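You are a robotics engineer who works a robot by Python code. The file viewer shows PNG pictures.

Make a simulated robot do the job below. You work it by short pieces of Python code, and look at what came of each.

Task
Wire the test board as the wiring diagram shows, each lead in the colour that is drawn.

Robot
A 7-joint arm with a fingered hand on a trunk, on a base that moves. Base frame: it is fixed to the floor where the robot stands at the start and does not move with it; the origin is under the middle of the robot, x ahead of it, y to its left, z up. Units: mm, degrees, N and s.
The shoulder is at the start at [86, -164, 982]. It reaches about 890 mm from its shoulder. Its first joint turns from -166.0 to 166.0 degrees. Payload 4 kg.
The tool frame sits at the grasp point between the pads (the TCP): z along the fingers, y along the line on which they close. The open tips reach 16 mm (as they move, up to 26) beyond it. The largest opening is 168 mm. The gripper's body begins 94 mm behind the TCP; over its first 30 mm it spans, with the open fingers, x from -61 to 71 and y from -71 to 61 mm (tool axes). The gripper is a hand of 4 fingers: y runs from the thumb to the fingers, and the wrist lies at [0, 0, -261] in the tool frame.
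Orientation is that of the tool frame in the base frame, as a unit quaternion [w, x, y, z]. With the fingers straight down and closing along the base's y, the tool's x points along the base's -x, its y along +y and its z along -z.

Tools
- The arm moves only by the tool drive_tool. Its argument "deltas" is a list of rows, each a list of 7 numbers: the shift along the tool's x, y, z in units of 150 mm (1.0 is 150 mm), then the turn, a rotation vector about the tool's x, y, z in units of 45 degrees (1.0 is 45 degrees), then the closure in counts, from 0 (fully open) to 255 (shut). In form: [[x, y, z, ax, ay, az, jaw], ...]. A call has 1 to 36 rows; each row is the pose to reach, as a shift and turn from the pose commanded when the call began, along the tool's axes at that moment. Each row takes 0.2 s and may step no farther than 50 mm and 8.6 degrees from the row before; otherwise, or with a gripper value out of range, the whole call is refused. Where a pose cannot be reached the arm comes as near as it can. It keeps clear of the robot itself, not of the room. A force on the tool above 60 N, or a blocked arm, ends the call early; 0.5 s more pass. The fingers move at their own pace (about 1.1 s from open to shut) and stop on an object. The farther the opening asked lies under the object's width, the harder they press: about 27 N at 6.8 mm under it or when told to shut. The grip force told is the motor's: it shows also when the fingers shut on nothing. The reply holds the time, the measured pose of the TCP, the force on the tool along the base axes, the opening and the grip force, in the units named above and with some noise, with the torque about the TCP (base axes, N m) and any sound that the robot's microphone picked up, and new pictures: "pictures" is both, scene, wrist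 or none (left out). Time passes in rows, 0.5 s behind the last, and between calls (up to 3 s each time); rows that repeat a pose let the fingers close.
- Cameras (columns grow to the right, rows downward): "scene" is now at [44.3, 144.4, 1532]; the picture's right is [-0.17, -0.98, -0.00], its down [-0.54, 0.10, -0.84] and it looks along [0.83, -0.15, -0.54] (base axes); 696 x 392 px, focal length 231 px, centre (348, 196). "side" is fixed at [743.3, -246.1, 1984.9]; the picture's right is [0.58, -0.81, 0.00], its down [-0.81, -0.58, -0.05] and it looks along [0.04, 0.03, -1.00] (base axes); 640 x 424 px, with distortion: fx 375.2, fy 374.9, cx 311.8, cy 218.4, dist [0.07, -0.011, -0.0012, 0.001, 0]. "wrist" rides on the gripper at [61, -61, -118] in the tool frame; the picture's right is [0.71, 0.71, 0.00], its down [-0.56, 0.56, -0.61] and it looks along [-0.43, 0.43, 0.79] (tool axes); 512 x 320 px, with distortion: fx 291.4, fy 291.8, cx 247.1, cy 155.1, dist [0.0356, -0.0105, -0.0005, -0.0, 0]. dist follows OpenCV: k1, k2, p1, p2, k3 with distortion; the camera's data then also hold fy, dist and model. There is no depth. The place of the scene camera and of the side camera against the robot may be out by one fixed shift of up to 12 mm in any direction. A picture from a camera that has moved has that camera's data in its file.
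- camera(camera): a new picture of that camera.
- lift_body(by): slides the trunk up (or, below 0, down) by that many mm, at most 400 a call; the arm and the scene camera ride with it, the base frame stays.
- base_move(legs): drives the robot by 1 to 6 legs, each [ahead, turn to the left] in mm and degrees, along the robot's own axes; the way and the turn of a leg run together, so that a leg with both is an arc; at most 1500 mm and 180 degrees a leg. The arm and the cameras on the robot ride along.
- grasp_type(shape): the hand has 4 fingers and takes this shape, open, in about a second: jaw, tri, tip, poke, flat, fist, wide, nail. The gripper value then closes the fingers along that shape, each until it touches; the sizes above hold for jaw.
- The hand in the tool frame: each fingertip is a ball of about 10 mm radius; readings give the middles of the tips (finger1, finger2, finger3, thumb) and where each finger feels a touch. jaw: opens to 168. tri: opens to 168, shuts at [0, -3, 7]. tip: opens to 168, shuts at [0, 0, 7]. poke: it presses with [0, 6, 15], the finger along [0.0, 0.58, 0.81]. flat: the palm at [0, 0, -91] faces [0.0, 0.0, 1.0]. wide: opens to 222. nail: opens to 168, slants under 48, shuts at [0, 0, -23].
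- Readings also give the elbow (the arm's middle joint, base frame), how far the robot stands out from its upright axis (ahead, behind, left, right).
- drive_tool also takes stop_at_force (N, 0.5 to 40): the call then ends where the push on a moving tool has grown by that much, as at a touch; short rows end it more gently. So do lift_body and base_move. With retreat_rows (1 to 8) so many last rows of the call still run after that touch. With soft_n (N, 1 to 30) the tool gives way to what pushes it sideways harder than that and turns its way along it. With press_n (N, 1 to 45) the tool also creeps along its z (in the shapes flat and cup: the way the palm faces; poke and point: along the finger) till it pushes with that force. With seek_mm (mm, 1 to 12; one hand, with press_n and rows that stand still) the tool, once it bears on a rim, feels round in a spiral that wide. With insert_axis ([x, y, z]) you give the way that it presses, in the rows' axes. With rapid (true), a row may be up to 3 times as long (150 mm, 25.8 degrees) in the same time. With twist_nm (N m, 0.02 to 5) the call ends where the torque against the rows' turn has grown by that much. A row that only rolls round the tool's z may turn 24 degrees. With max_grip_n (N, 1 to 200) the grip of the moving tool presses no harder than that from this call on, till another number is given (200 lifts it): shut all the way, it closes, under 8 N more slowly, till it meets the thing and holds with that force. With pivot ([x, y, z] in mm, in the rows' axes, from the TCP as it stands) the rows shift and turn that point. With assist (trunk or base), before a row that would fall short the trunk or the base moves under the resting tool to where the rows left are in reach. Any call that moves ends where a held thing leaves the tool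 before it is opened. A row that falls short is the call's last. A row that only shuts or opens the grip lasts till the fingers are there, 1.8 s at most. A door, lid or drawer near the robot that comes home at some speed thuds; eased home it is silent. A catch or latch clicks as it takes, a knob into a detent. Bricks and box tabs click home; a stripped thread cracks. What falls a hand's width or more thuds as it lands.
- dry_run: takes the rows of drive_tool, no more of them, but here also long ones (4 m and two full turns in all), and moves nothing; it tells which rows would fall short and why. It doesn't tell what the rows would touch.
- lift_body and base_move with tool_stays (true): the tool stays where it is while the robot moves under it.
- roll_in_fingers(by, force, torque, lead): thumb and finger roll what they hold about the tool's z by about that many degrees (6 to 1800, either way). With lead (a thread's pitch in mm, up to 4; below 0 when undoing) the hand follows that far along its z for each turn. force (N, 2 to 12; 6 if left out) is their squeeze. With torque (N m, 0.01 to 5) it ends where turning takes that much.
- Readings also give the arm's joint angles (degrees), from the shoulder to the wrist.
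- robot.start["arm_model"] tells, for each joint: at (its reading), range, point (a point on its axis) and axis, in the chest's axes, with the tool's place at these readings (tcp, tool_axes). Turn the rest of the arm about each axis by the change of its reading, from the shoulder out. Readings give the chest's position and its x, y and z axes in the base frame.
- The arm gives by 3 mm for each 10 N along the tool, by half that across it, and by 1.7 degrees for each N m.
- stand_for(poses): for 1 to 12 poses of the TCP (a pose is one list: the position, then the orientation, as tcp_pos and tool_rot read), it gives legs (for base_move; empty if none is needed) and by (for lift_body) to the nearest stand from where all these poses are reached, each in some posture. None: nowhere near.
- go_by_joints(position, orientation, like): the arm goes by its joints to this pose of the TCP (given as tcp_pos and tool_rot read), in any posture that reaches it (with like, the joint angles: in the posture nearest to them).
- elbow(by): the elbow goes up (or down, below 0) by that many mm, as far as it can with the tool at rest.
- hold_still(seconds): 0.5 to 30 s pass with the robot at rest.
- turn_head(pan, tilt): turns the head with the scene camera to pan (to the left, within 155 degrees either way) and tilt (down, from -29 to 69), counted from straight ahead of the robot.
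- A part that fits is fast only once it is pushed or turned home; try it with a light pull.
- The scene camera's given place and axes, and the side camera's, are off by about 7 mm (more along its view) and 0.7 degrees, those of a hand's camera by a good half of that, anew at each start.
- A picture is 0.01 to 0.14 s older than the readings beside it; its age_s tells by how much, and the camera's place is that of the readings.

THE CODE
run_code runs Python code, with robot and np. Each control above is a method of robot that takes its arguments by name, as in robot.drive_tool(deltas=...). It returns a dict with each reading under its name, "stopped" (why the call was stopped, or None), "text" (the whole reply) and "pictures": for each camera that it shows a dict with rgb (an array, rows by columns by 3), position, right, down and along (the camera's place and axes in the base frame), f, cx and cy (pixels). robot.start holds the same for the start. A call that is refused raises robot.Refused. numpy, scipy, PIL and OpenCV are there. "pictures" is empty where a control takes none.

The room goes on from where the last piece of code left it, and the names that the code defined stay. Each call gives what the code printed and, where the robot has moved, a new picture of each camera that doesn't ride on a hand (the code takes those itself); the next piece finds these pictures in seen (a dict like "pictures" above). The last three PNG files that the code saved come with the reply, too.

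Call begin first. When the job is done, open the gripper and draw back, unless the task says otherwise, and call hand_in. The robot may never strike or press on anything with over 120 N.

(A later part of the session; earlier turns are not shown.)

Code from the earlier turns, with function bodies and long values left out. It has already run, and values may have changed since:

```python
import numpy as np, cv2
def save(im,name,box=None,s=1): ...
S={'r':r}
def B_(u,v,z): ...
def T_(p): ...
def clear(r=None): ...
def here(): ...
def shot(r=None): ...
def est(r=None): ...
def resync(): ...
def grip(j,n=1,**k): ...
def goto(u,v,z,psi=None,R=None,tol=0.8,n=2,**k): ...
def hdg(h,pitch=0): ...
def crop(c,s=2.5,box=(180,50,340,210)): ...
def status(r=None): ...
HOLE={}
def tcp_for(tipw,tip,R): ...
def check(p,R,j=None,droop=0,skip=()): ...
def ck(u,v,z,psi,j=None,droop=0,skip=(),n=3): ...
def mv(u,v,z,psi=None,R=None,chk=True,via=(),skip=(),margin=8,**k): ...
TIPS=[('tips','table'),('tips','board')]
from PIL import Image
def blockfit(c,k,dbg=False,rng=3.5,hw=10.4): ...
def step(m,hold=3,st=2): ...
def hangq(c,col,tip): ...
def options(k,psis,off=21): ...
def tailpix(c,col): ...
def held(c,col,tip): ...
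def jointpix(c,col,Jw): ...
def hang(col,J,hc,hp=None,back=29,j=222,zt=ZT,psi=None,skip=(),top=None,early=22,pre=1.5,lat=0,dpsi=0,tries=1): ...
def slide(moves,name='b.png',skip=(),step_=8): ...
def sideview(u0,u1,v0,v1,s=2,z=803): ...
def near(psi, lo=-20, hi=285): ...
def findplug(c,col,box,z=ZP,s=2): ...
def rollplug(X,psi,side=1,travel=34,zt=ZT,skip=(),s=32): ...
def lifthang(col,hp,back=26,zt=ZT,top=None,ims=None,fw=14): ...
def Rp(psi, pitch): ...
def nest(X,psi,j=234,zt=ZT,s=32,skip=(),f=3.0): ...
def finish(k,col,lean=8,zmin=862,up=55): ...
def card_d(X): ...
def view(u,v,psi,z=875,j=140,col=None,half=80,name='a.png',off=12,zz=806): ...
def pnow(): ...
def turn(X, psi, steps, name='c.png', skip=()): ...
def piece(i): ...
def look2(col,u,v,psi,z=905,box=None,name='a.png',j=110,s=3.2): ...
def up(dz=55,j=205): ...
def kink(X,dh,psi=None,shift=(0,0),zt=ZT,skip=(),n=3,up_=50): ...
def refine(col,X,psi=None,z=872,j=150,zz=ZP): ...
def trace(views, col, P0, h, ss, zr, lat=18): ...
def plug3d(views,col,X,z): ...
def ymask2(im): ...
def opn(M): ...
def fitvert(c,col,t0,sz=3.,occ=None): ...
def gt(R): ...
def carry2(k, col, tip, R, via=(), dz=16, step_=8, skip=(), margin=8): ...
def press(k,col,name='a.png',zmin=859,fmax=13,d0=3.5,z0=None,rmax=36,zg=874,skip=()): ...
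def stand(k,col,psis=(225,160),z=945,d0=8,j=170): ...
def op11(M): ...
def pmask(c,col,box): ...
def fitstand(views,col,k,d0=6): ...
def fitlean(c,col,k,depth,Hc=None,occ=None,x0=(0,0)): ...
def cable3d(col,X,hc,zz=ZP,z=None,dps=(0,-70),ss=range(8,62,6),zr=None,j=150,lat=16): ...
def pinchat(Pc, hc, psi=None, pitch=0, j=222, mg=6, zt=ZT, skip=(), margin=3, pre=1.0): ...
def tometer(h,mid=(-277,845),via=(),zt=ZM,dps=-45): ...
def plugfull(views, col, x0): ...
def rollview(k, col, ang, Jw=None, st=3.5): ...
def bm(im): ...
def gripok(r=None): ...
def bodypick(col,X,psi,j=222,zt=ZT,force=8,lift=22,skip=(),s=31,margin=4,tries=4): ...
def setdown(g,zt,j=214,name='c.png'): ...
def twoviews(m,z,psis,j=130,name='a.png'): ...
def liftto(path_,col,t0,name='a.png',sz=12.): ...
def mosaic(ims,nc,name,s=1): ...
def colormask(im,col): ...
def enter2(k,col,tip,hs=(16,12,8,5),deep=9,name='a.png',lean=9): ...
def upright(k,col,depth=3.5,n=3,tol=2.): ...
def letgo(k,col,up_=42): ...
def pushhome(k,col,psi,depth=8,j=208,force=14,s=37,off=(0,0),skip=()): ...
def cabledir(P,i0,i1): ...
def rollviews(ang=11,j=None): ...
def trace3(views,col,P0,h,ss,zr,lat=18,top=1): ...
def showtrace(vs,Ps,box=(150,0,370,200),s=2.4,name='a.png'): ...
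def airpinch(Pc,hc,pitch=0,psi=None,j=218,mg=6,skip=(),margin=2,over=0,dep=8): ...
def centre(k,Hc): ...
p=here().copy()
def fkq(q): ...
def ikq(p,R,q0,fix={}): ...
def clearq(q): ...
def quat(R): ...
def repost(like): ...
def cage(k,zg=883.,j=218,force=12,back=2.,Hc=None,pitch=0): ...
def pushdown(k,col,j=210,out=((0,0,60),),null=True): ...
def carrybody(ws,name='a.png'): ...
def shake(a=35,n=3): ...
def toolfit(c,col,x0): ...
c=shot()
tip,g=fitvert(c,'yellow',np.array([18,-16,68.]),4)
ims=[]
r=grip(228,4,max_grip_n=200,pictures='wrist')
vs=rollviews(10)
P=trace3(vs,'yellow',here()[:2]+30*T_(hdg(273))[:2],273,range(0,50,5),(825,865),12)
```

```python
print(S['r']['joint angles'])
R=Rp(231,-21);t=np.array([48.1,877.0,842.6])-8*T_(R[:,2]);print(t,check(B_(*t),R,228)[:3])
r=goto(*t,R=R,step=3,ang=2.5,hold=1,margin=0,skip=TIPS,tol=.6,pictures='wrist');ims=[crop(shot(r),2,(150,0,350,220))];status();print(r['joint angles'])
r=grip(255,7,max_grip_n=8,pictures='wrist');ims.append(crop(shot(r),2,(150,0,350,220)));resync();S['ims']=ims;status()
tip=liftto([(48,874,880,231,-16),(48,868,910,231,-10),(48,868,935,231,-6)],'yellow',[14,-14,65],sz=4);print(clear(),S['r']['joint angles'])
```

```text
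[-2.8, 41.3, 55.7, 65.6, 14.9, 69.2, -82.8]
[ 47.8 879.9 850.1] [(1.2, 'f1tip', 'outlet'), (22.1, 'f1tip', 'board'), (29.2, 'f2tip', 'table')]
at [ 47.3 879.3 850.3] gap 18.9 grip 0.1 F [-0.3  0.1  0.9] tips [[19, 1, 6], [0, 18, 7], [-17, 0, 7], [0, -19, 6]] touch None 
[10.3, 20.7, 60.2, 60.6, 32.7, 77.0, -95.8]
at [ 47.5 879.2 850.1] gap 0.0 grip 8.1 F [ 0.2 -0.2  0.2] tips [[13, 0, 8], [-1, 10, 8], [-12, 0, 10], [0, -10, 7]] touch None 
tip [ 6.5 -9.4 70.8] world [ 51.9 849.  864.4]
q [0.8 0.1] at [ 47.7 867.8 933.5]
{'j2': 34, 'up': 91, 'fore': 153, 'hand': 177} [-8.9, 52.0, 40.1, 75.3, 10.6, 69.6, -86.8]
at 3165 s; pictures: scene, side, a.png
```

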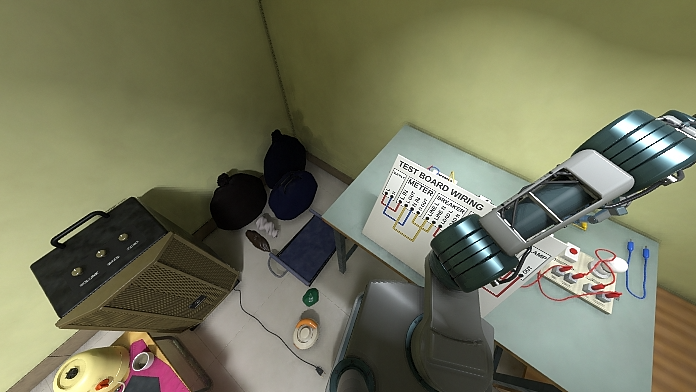

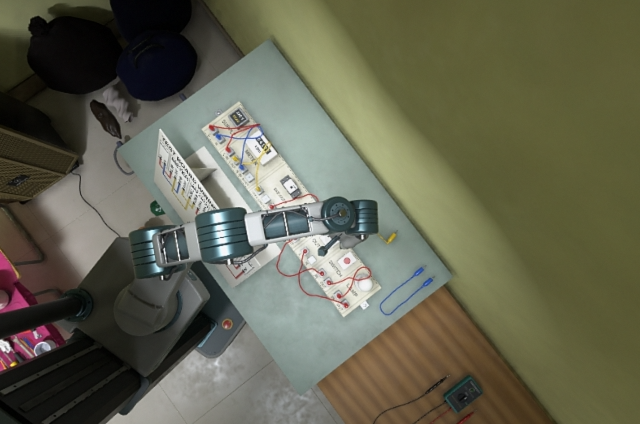

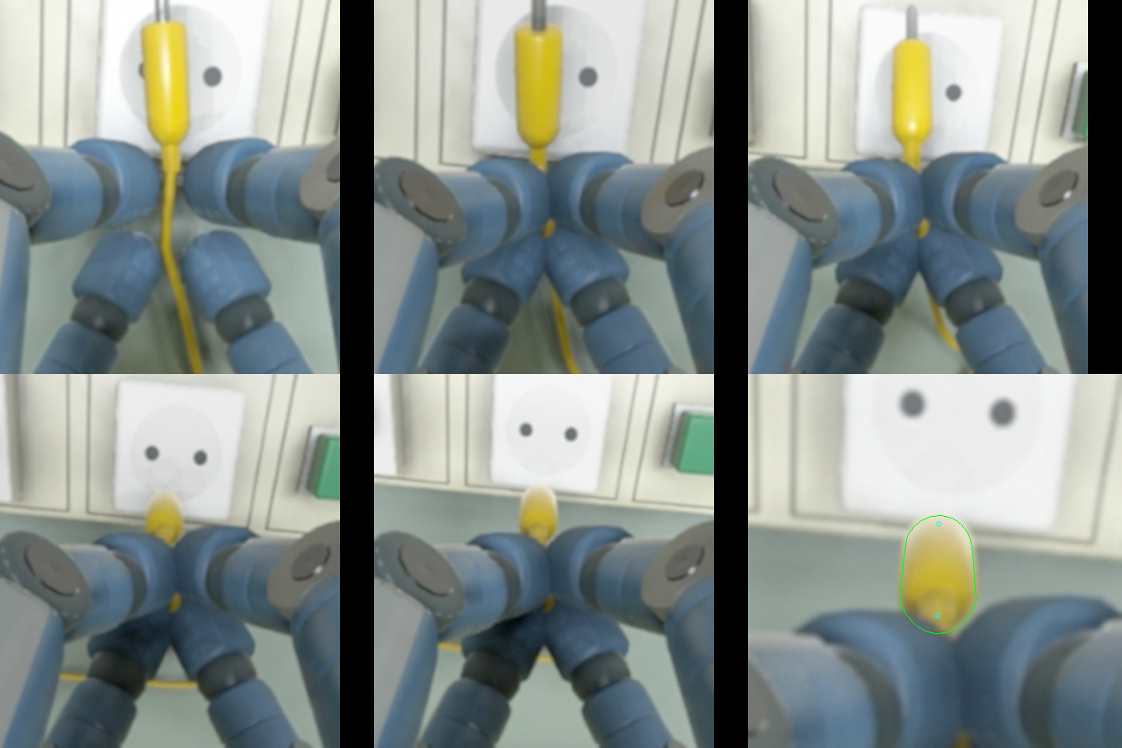

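```python
Jt=tip-57*gt(S['cR']);ims=[]
for w in [(20,845,975,Rp(222,-10)),(-70,800,978,Rp(215,-10)),(-160,778,975,Rp(215,-10))]:
    r=mv(*w[:3],R=w[3],step=8,ang=4,hold=4,pictures='wrist',margin=4);c=shot(r);print(held(c,'yellow',Jt+57*gt(w[3])),clear(),r['joint angles']);ims.append(sideview(-300,220,700,1060,1.4))
ims.append(cv2.resize(c['rgb'],(728,455)))
mosaic(ims,2,'a.png')
```

```text
(np.True_, array([ 4.2, -7.1, 70.4]), (0.8203962445259094, 0.05083967745304108)) {'j2': 35, 'up': 99, 'fore': 170, 'hand': 152} [-10.2, 50.4, 35.0, 76.2, 16.9, 78.0, -81.4]
(np.True_, array([ 4. , -7.6, 70.4]), (0.8146035671234131, 0.05562214180827141)) {'j2': 65, 'up': 136, 'fore': 171, 'hand': 104} [-28.6, 66.2, 27.6, 87.7, 6.8, 74.7, -62.2]
(np.True_, array([ 4. , -7.6, 70.3]), (0.808734655380249, 0.05858258530497551)) {'j2': 83, 'up': 158, 'fore': 165, 'hand': 84} [-37.9, 67.1, 23.4, 94.6, 1.0, 72.2, -48.1]
at 3174 s; pictures: scene, side, a.png
```

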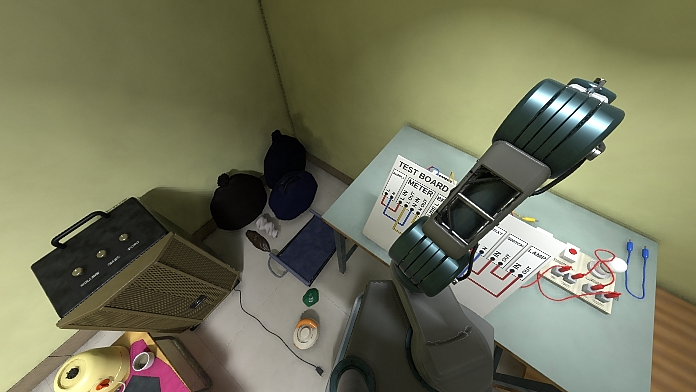

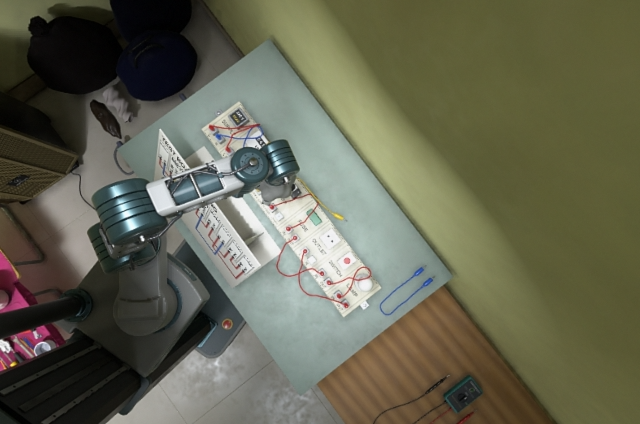

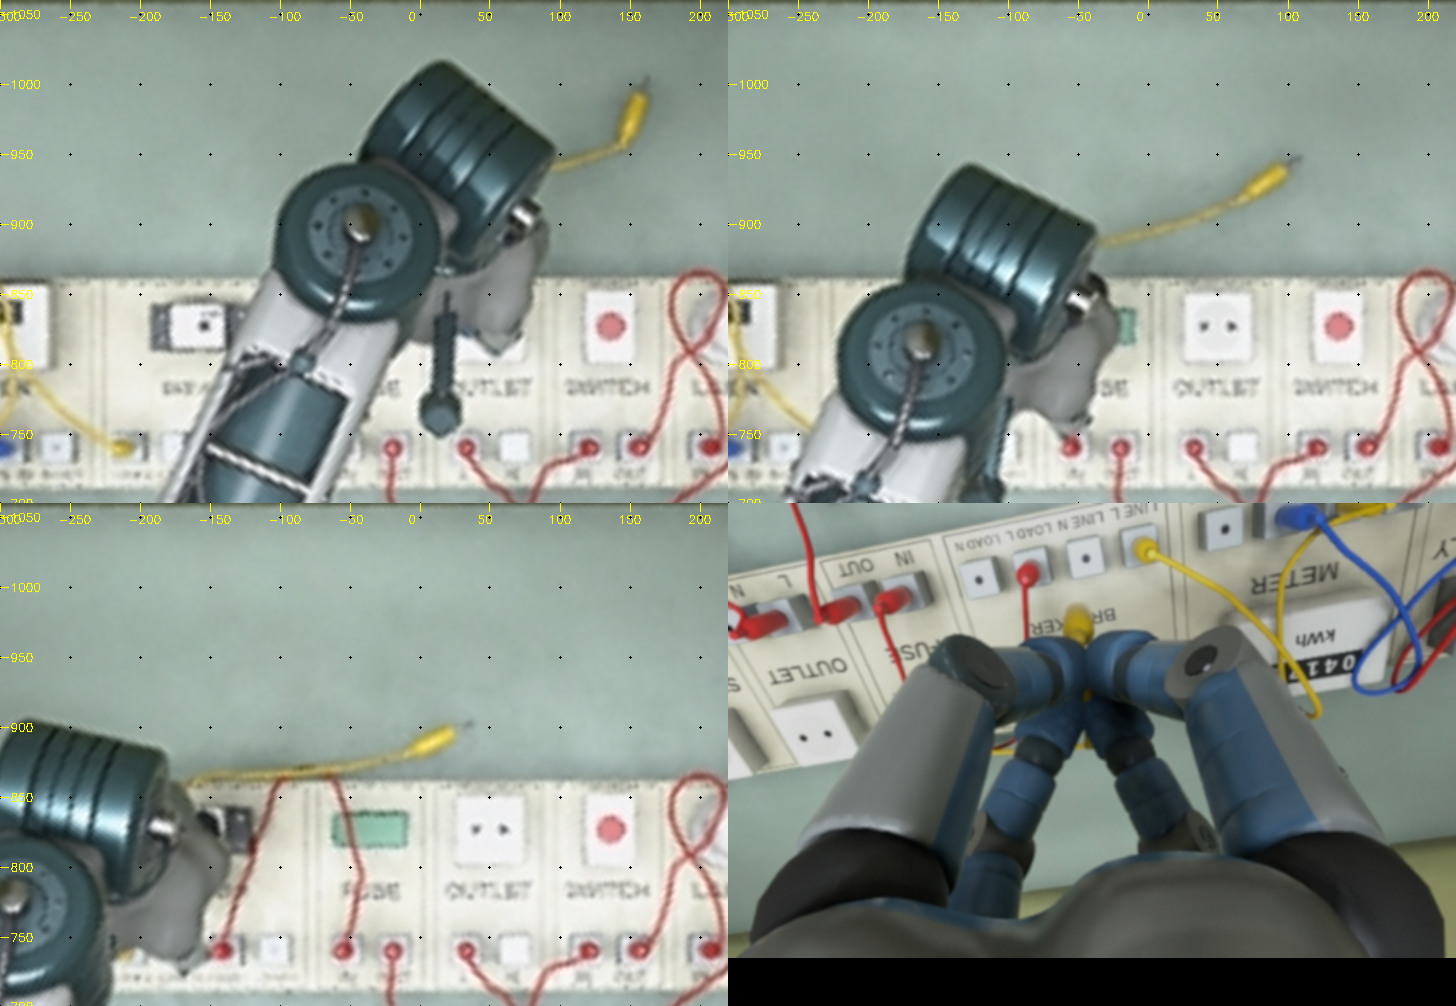

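```python
tip=held(shot(),'yellow',Jt+57*gt(S['cR']))[1];R=Rp(225,-10)
Jt=tip-57*gt(S['cR']);t=tcp_for(HOLE[8]+[0,0,22],Jt+57*gt(R),R);print(t,check(B_(*t),R)[:2],check(B_(*(t-[0,0,30])),R)[:3])
tip=carry2(8,'yellow',tip,R,via=[(t[0],t[1],955,R)],margin=3,dz=22)
print(clear(),S['r']['joint angles']);save(S['c']['rgb'],'a.png',s=2);Image.fromarray(sideview(-300,220,700,1060,2)).save('b.png')
```

```text
[-172.   766.1  927.8] [(24.3, 'cam', 'card'), (35.9, 'f1tip', 'plug7')] [(14.9, 'f1tip', 'plug7'), (19.2, 'thumbtip', 'plug9'), (31.3, 'f2', 'breaker')]
  via [-172.  766.  955.] tip [ 4.3 -7.3 70.5] [0.8 0.1]
  via [-172.  766.  928.] tip [ 4.3 -7.3 70.5] [0.8 0.1]
{'j2': 91, 'up': 159, 'fore': 130, 'hand': 79} [-42.2, 68.8, 27.0, 99.4, 4.4, 63.6, -58.1]
at 3179 s; pictures: scene, side, a.png, b.png
```

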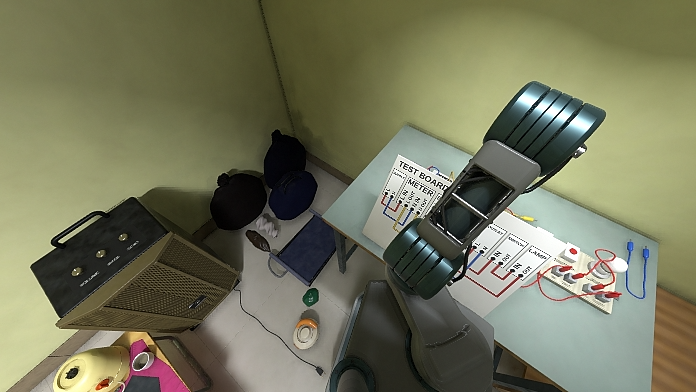

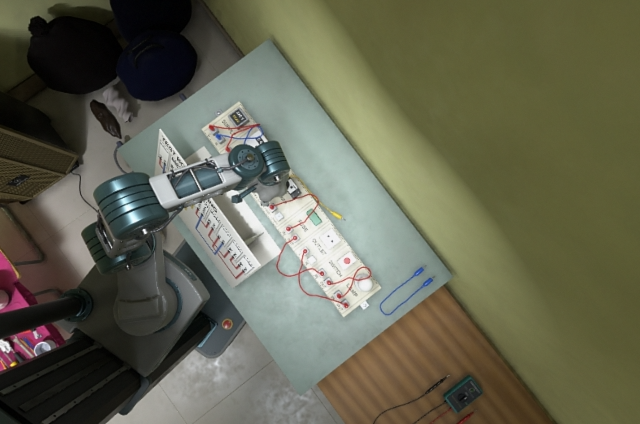

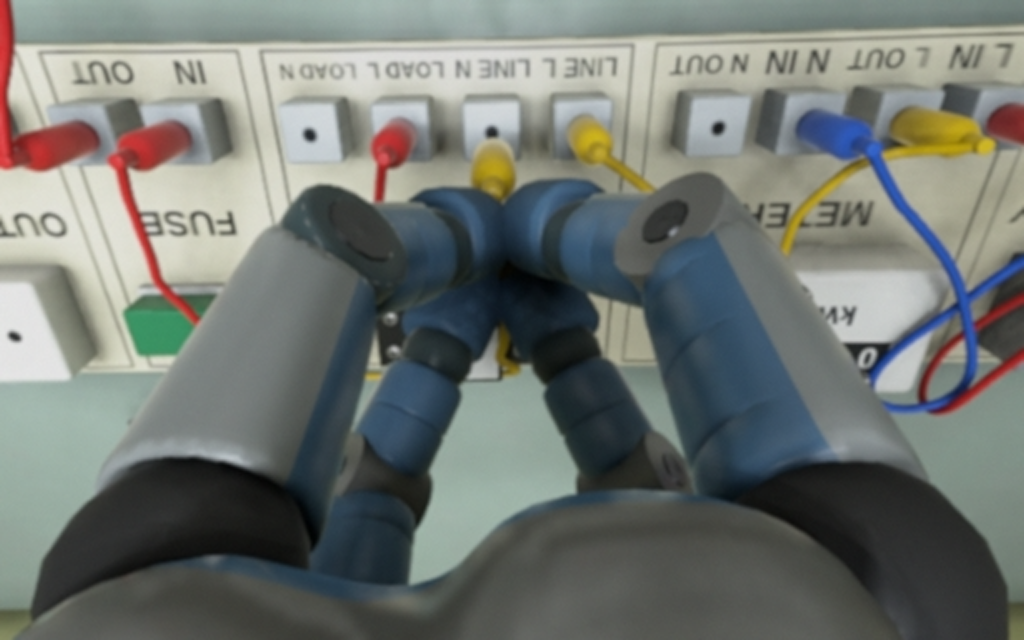

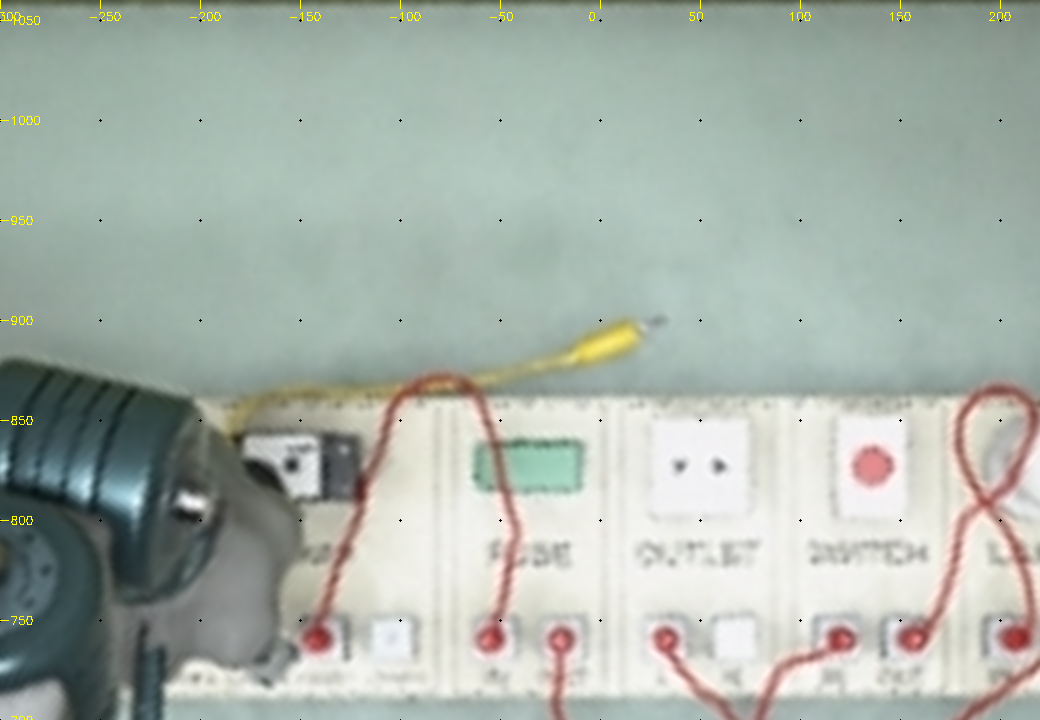

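```python
tip[2]=69
tip=enter2(8,'yellow',tip,hs=(17,12,8,5),deep=7,lean=7)
```

```text
h 21.1 err [ 1. -5.] tip [ 4.7 -7.7]
  h 17.2 err [-0.1 -0.9] tip [ 4.8 -7.7]
  h 11.7 err [0.3 0.2] tip [ 4.8 -7.7]
  h 7.8 err [0.1 0.3] tip [ 4.7 -7.7]
  h 4.9 err [-0.2  0.7] tip [ 4.8 -7.7]
  h -4.9 err [ 0.2 -0.4] tip [ 4.9 -8.3]
at [-171.4  773.7  898.2] F [-0.2  0.1  0.6]
at 3188 s; pictures: scene, side, a.png
```

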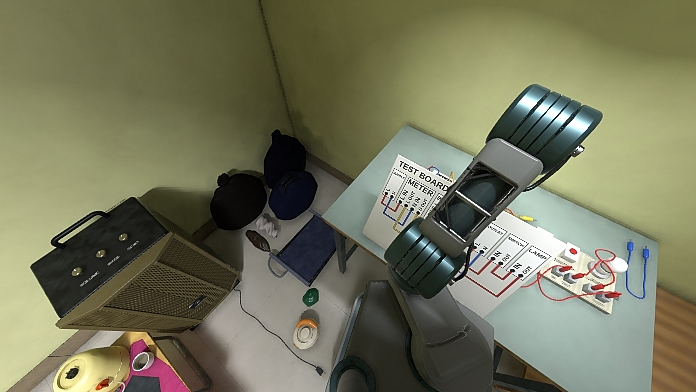

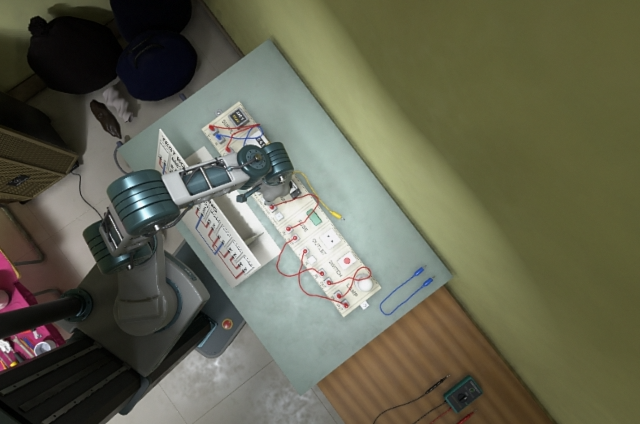

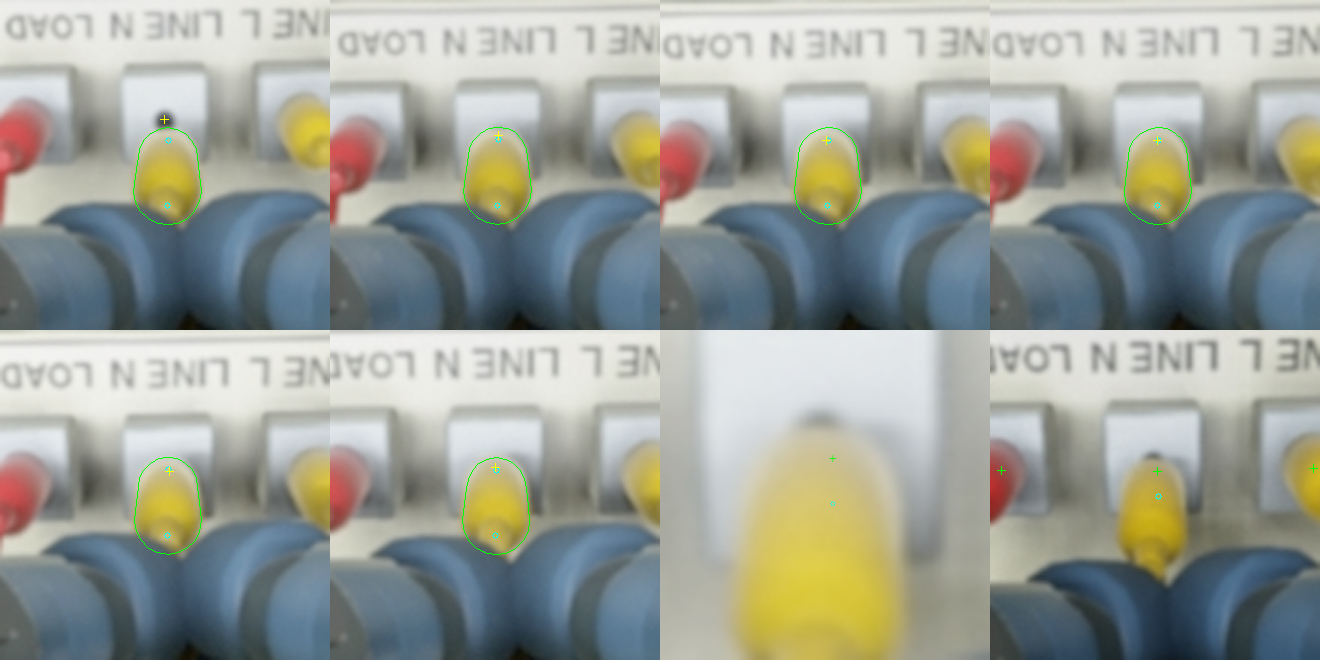

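```python
fw=T_(hdg(pnow()+45));c=step(fw*7+[0,0,-.5],3);ov=upright(8,'yellow');Hc=(blockfit(shot(),8)[0]+HOLE[8][:2])/2;print(est(),HOLE[8],Hc,pnow())
c=cage(8,Hc=Hc,pitch=-5,back=1.);mosaic([cv2.resize(ov,(480,480)),crop(c,2,(130,0,370,240))],2,'a.png')
```

```text
lean [[-0.1, -0.5]]
[-170.8  766.4  897.6] [-169.4  745.8  838. ] [-168.9  745. ] 224.56145141325766
[(6.4, 'thumbtip', 'plug9'), (7.2, 'f1tip', 'plug7')] [(6.5, 'cam', 'card'), (10.6, 'f3tip', 'plug9')]
at [-169.4  745.2  881.4] gap 6.8 grip 10.4 F [0.  0.2 0.1] tips [[12, 0, 6], [0, 13, 7], [-13, 1, 7], [0, -13, 7]] touch [[5.5, 0.7, 6.1], [0.2, 5.6, 8.1], [-7.1, -0.1, 7.3], [0.1, -6.1, 6.0]] 
[]
at 3193 s; pictures: scene, side, a.png
```

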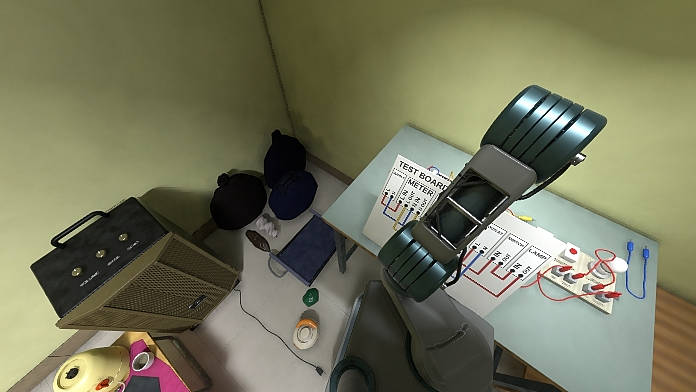

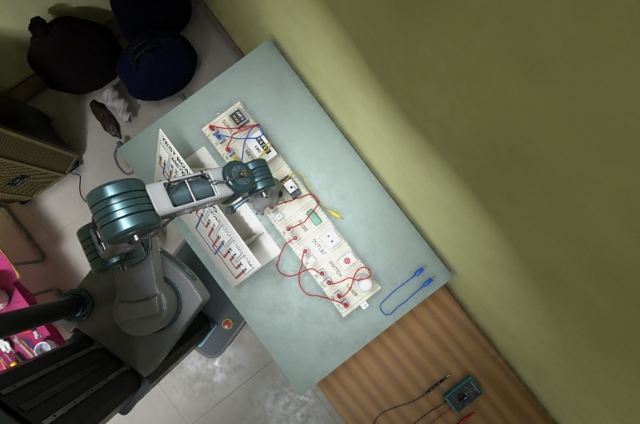

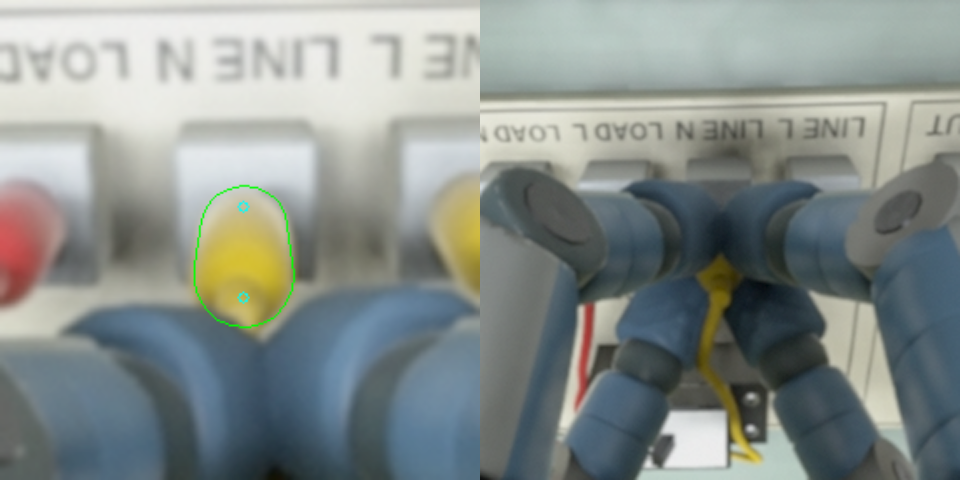

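```python
grip(255,2,max_grip_n=14)
ok=pushdown(8,'yellow',j=216,out=((0,0,32),(0,35,25)));print(ok,clear())
if ok:
    r=mv(-170,785,950,175,j=170,step=15,margin=4)
    x=stand(8,'yellow',(165,105),z=950,d0=14);print(x,clear(),S['r']['joint angles'])
```

```text
z880 F0,1,2.6 | z878 F-0,0,2.6 | z876 F0,0,2.7 | z875 F-0,-0,6.7 | z875 F-0,-1,8.4 | z874 F-1,-2,11.7 | wiggle z873 F8 | z871 F-0,-0,8.2 | z869 F0,-2,11.3 SNAP | z869 F0,-1,15.8
up at [-169.4  780.5  926.9] None
True {'j2': 90, 'up': 163, 'fore': 130, 'hand': 81}
socket 8 lean at top u,v; depth; shift [ 4.7  1.  16.4  0.1 -0.1] 51.0
[ 4.7  1.  16.4  0.1 -0.1] {'j2': 113, 'up': 189, 'fore': 119, 'hand': 31} [-51.2, 83.4, 16.5, 109.6, 0.2, 53.8, 60.0]
at 3221 s; pictures: scene, side, c.png, b.png
```

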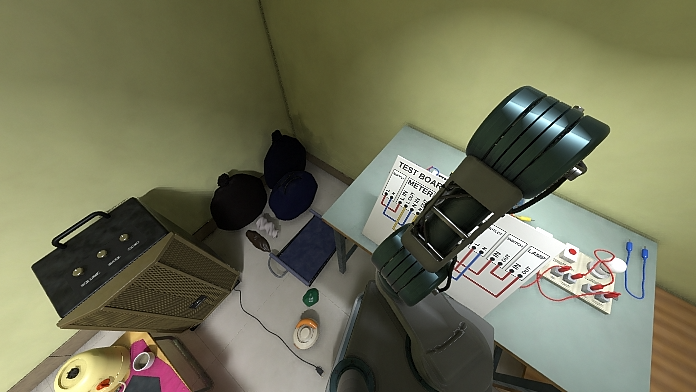

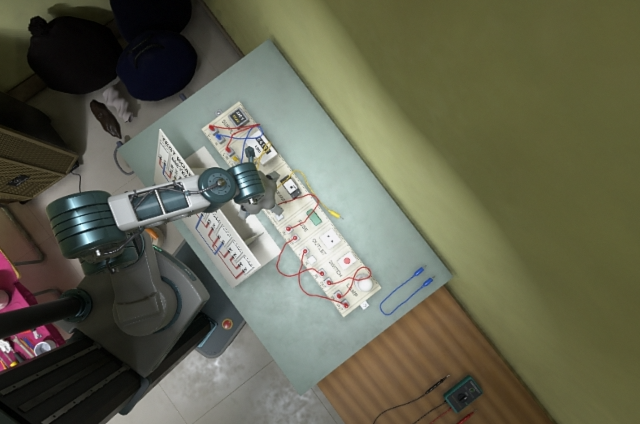

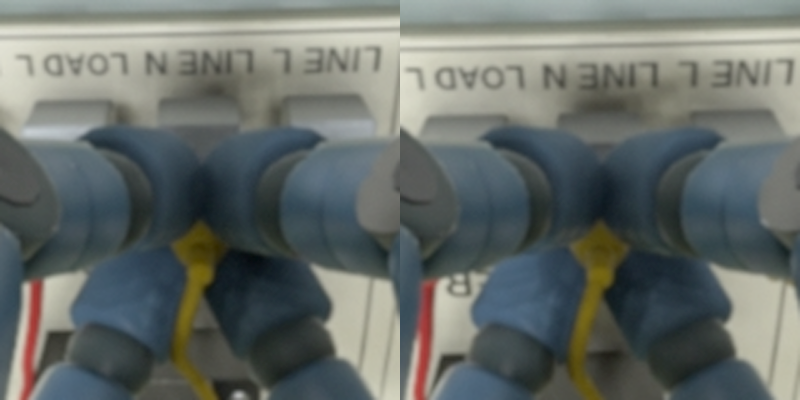

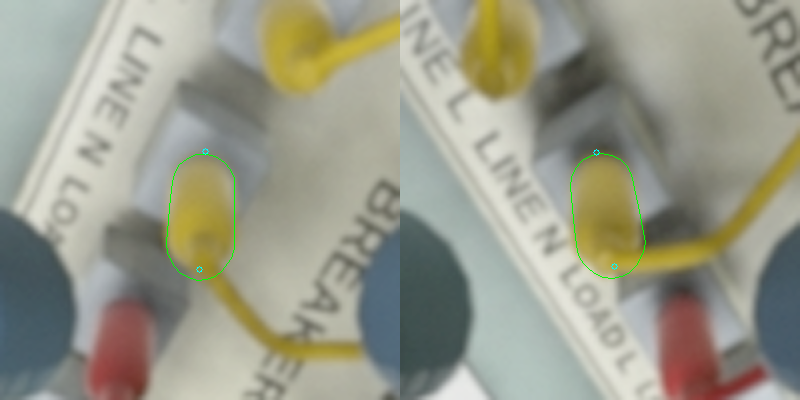

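```python
r=mv(-150,810,985,130,j=130,step=25);r=mv(-40,890,950,130,step=25);print(clear(),r['joint angles'])
vs=twoviews((-25,882),925,(120,50,190),j=120)
print(clear(),S['r']['joint angles'])
x,J=plugfull(vs,'yellow',[8,892,806,22,0])
P=trace3(vs,'yellow',J[:2],10,range(6,130,8),(798,850),14);print(np.round(P,2))
showtrace(vs,[P,np.array([J])],(120,0,400,220),1.9)
```

```text
{'j2': 56, 'up': 112, 'fore': 158, 'hand': 178} [-23.4, 62.3, 37.6, 76.4, 0.1, 66.2, 28.2]
{'j2': 52, 'up': 109, 'fore': 147, 'hand': 167} [-22.6, 62.9, 37.1, 81.7, 0.0, 61.4, -33.1]
plug [ -1.8 892.6 806.1  24.3  -6.3] joint [-26.3 881.5 803.2] tip [ 25.4 904.8 809.4] 14.3
[[-32.4 881.6 804.7   0.8]
 [-40.3 880.4 804.4   0.9]
 [-48.2 879.  804.4   0.9]
 [-56.1 877.6 803.4   0.9]
 [-64.  876.7 803.3   0.7]
 [-72.1 876.4 804.9   0.9]
 [-79.3 871.2 818.1   0. ]
 [  0.    0.    0.    0. ]
 [  0.    0.    0.    0. ]
 [  0.    0.    0.    0. ]
 [  0.    0.    0.    0. ]
 [  0.    0.    0.    0. ]
 [  0.    0.    0.    0. ]
 [  0.    0.    0.    0. ]
 [  0.    0.    0.    0. ]
 [  0.    0.    0.    0. ]]
at 3231 s; pictures: scene, side, a.png
```

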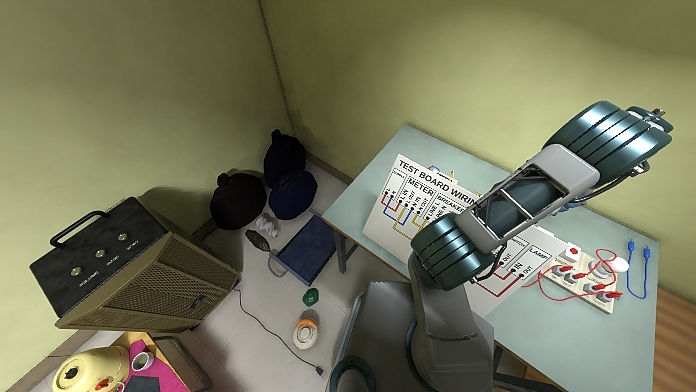

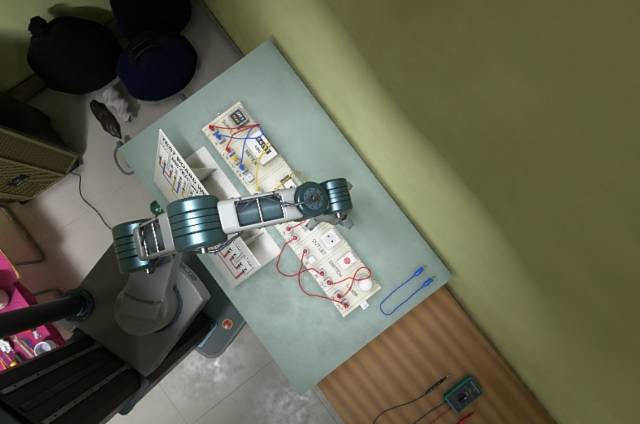

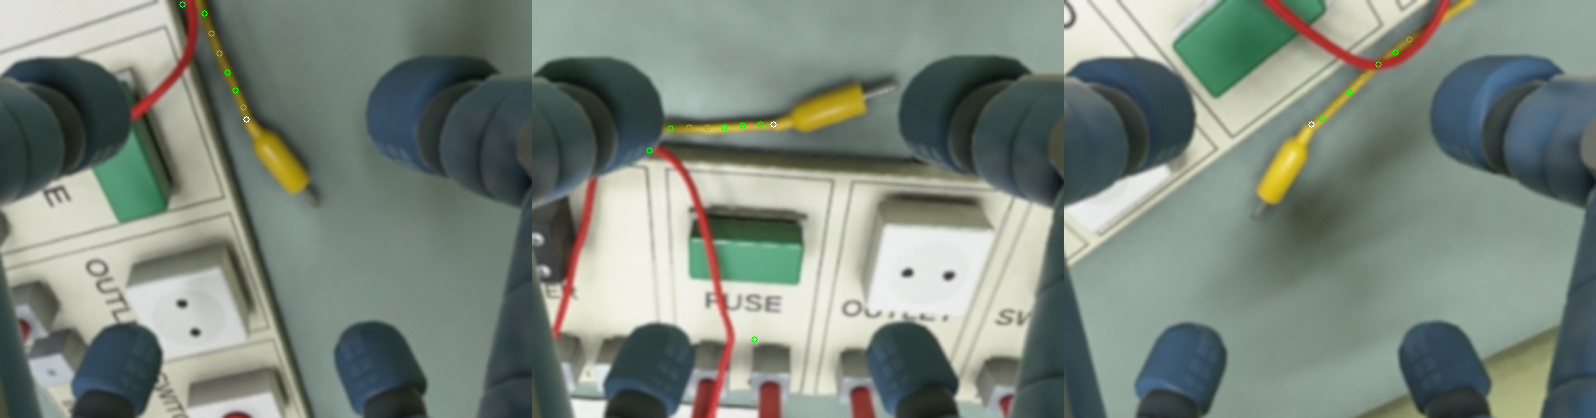

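```python
X=refine('yellow',[-1.8,892.6,24.3],159);save(S['c']['rgb'],'a.png',s=2)
a=T_(hdg(X[2]))[:2]
for s_ in (31,26,22):
    g=X[:2]-(s_-30)*a
    for j in (222,228,234): print(s_,j,[ck(g[0],g[1],z,X[2]+135,j,skip=TIPS,n=2) for z in (818,824)])
```

```text
plug [ -2. 892.  23.] q 0.98 from z 872
31 222 [[(-4.4, 'thumb', 'fuse'), (-4.3, 'thumb', 'board')], [(0.1, 'thumb', 'fuse'), (0.6, 'thumb', 'board')]]
31 228 [[(-3.5, 'thumb', 'fuse'), (-2.8, 'thumb', 'board')], [(0.6, 'thumb', 'fuse'), (1.5, 'thumb', 'board')]]
31 234 [[(-2.4, 'thumb', 'fuse'), (-1.2, 'thumb', 'board')], [(1.2, 'thumb', 'fuse'), (2.6, 'thumb', 'board')]]
26 222 [[(-2.7, 'thumb', 'board'), (-2.7, 'thumb', 'fuse')], [(1.1, 'thumb', 'fuse'), (1.5, 'thumb', 'board')]]
26 228 [[(-1.7, 'thumb', 'fuse'), (-1.1, 'thumb', 'board')], [(1.8, 'thumb', 'fuse'), (2.6, 'thumb', 'board')]]
26 234 [[(-0.6, 'thumb', 'fuse'), (0.5, 'thumb', 'board')], [(2.5, 'thumb', 'fuse'), (3.8, 'thumb', 'board')]]
22 222 [[(-1.4, 'thumb', 'board'), (-1.3, 'thumb', 'fuse')], [(2.2, 'thumb', 'fuse'), (2.4, 'thumb', 'board')]]
22 228 [[(-0.2, 'thumb', 'fuse'), (0.3, 'thumb', 'board')], [(2.9, 'thumb', 'fuse'), (3.6, 'thumb', 'board')]]
22 234 [[(0.9, 'thumb', 'fuse'), (2.0, 'thumb', 'board')], [(3.7, 'thumb', 'fuse'), (5.0, 'thumb', 'board')]]
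at 3233 s; pictures: scene, side, a.png
```

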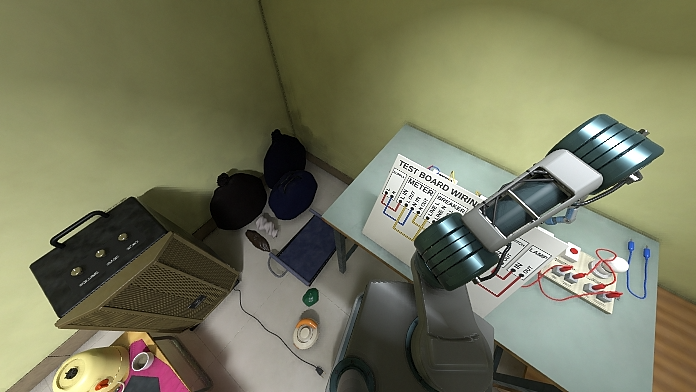

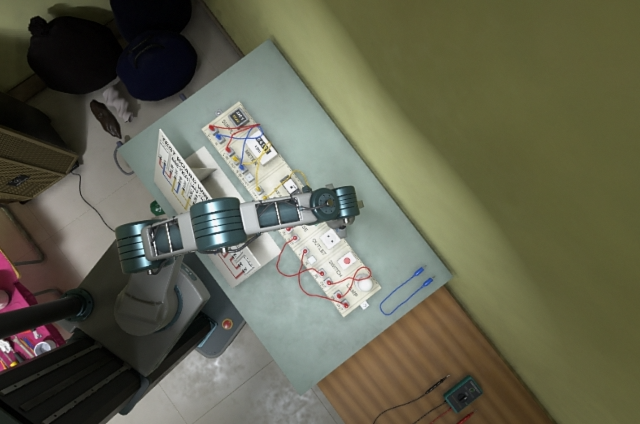

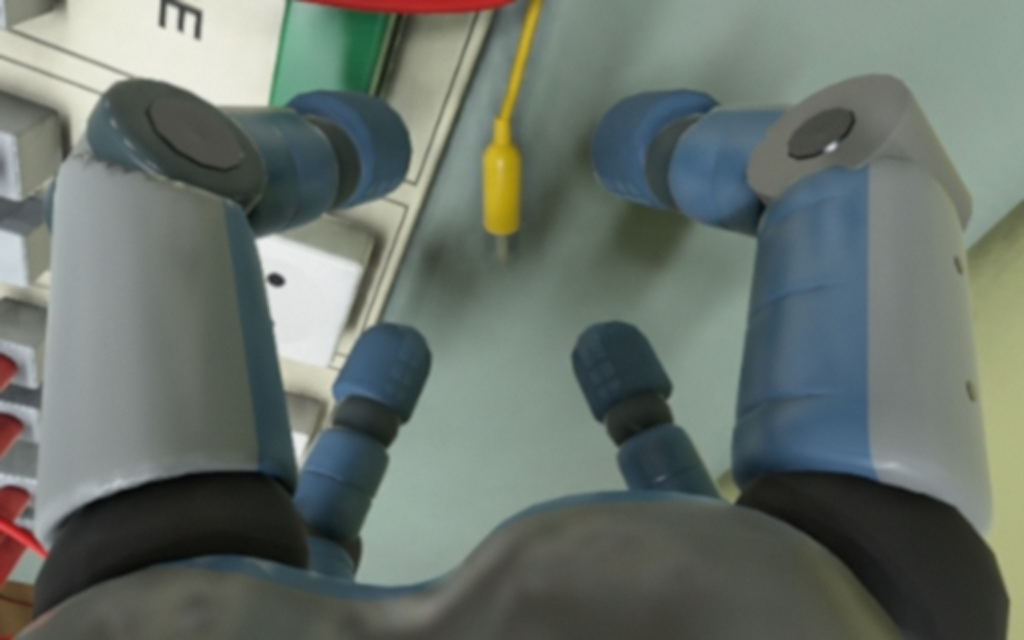

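```python
c=nest(X,X[2]+135,j=233,s=25,skip=[('thumb','board'),('thumb','fuse')]);save(crop(c,2,(130,0,370,240)),'a.png')
p=here();slide([(p[0]-1,p[1]+12),(p[0]-4,p[1]+26)],skip=[('thumb','board'),('thumb','fuse')],step_=5);up()
X=refine('yellow',[X[0]-4,X[1]+26,X[2]],159);save(S['c']['rgb'],'c.png',s=2)
```

```text
Traceback (most recent call last):
  File "code398", line 1, in <module>
    c=nest(X,X[2]+135,j=233,s=25,skip=[('thumb','board'),('thumb','fuse')]);save(crop(c,2,(130,0,370,240)),'a.png')
  File "code186", line 4, in nest
    goto(g[0],g[1],zt+42,psi,j=j,step=15,hold=1,skip=TIPS+list(skip),tol=.7)
    ~~~~^^^^^^^^^^^^^^^^^^^^^^^^^^^^^^^^^^^^^^^^^^^^^^^^^^^^^^^^^^^^^^^^^^^^
  File "code17", line 3, in goto
    r=mv(u,v,z,psi,R,**k)
  File "code67", line 69, in mv
    if w[0]<0: raise Short('would touch: '+str(w))
               ^^^^^^^^^^^^^^^^^^^^^^^^^^^^^^^^^^^
Short: would touch: (-5.0, 'thumbtip', 'fuse', array([  2.6, 893.9, 841.8]))
at 3233 s; pictures: none, as the robot has not moved
```

```python
grip(233,3)
c=nest(X,X[2]+135,j=233,s=25,skip=[('thumb','board'),('thumb','fuse')]);save(crop(c,2,(130,0,370,240)),'a.png')
p=here();slide([(p[0]-1,p[1]+12),(p[0]-4,p[1]+26)],skip=[('thumb','board'),('thumb','fuse')],step_=5);up()
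X=refine('yellow',[X[0]-4,X[1]+26,X[2]],159);save(S['c']['rgb'],'c.png',s=2)
```

```text
nested at [  2.  893.1 822. ] F [-1.1  2.6  5.1]
   [  1.6 905.5 820.1] [-0.4 -0.4  1.4]
   [ -0.5 918.6 821.4] [-0.  -0.9  0.4]
plug [ -6.  916.6  22.9] q 0.97 from z 872
at 3248 s; pictures: scene, side, a.png, b.png, c.png
```

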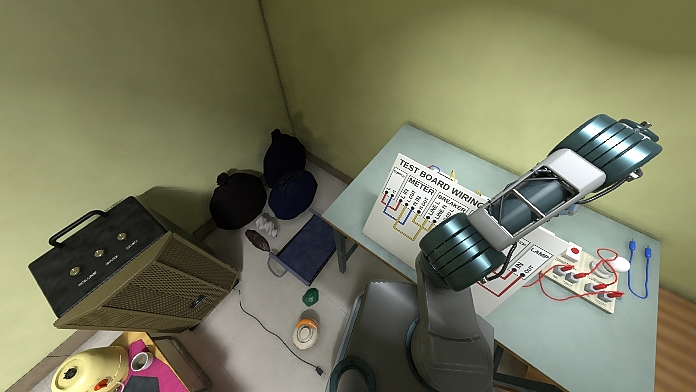

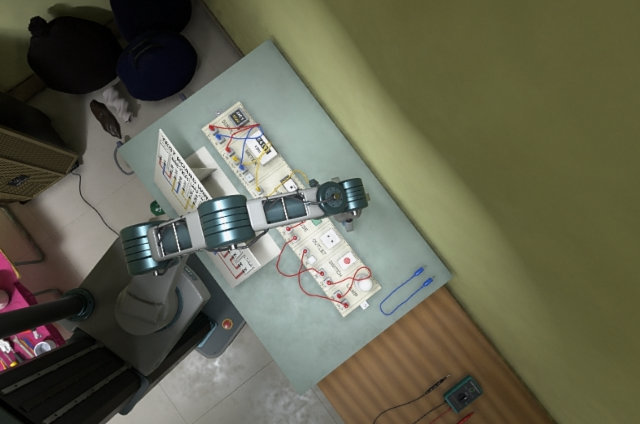

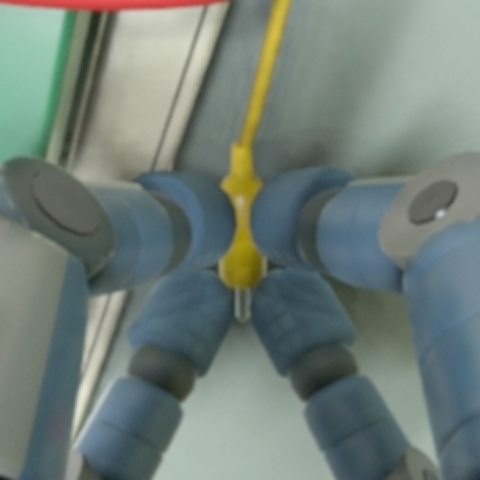

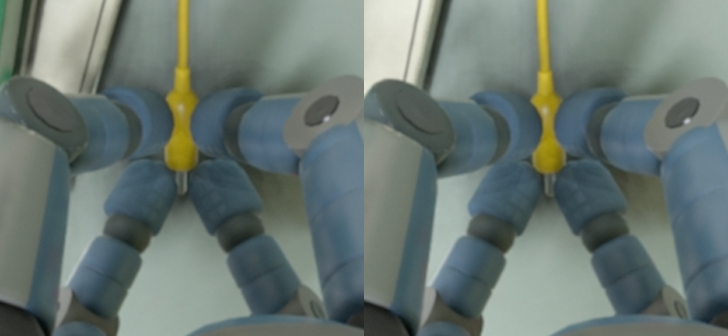

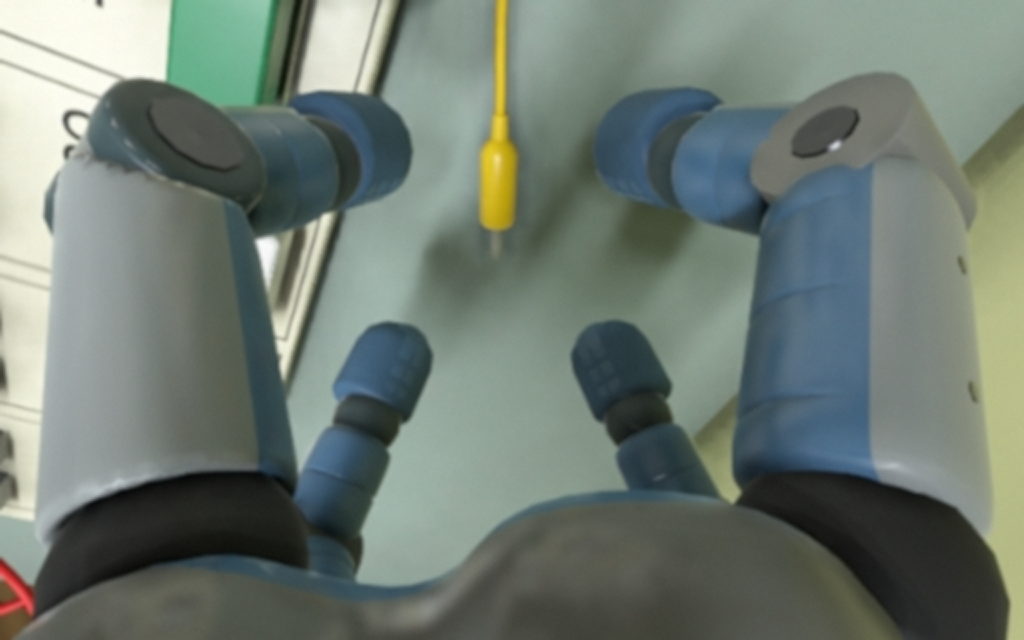

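```python
c=bodypick('yellow',X,X[2]+135);print(clear())
ok=carrybody([(-20,935,870,160),(-18,925,925,158),(0,890,930,140),(25,860,910,112)])
Image.fromarray(sideview(-300,220,700,1060,2)).save('b.png')
```

```text
shut z818.7 [[17, 0, 6], [-1, 17, 5], [-18, 0, 5], [0, -17, 5]] 21.3 1.7
held: gap 18.9 [15.1, 14.7, 13.2, 15.3]
{'j2': 40, 'up': 70, 'fore': 111, 'hand': 205}
[-18.  934.4 870.3] True [14.7, 14.8, 13.9, 14.8] 18.9 38
[-16.2 925.7 923.8] True [14.6, 15.7, 13.5, 15.2] 18.9 37
[ -0.  889.6 930.6] True [15.0, 14.9, 14.3, 14.8] 18.9 42
[ 25.1 858.9 910.4] True [14.9, 14.8, 14.0, 14.7] 18.9 46
at 3267 s; pictures: scene, side, a.png, b.png
```

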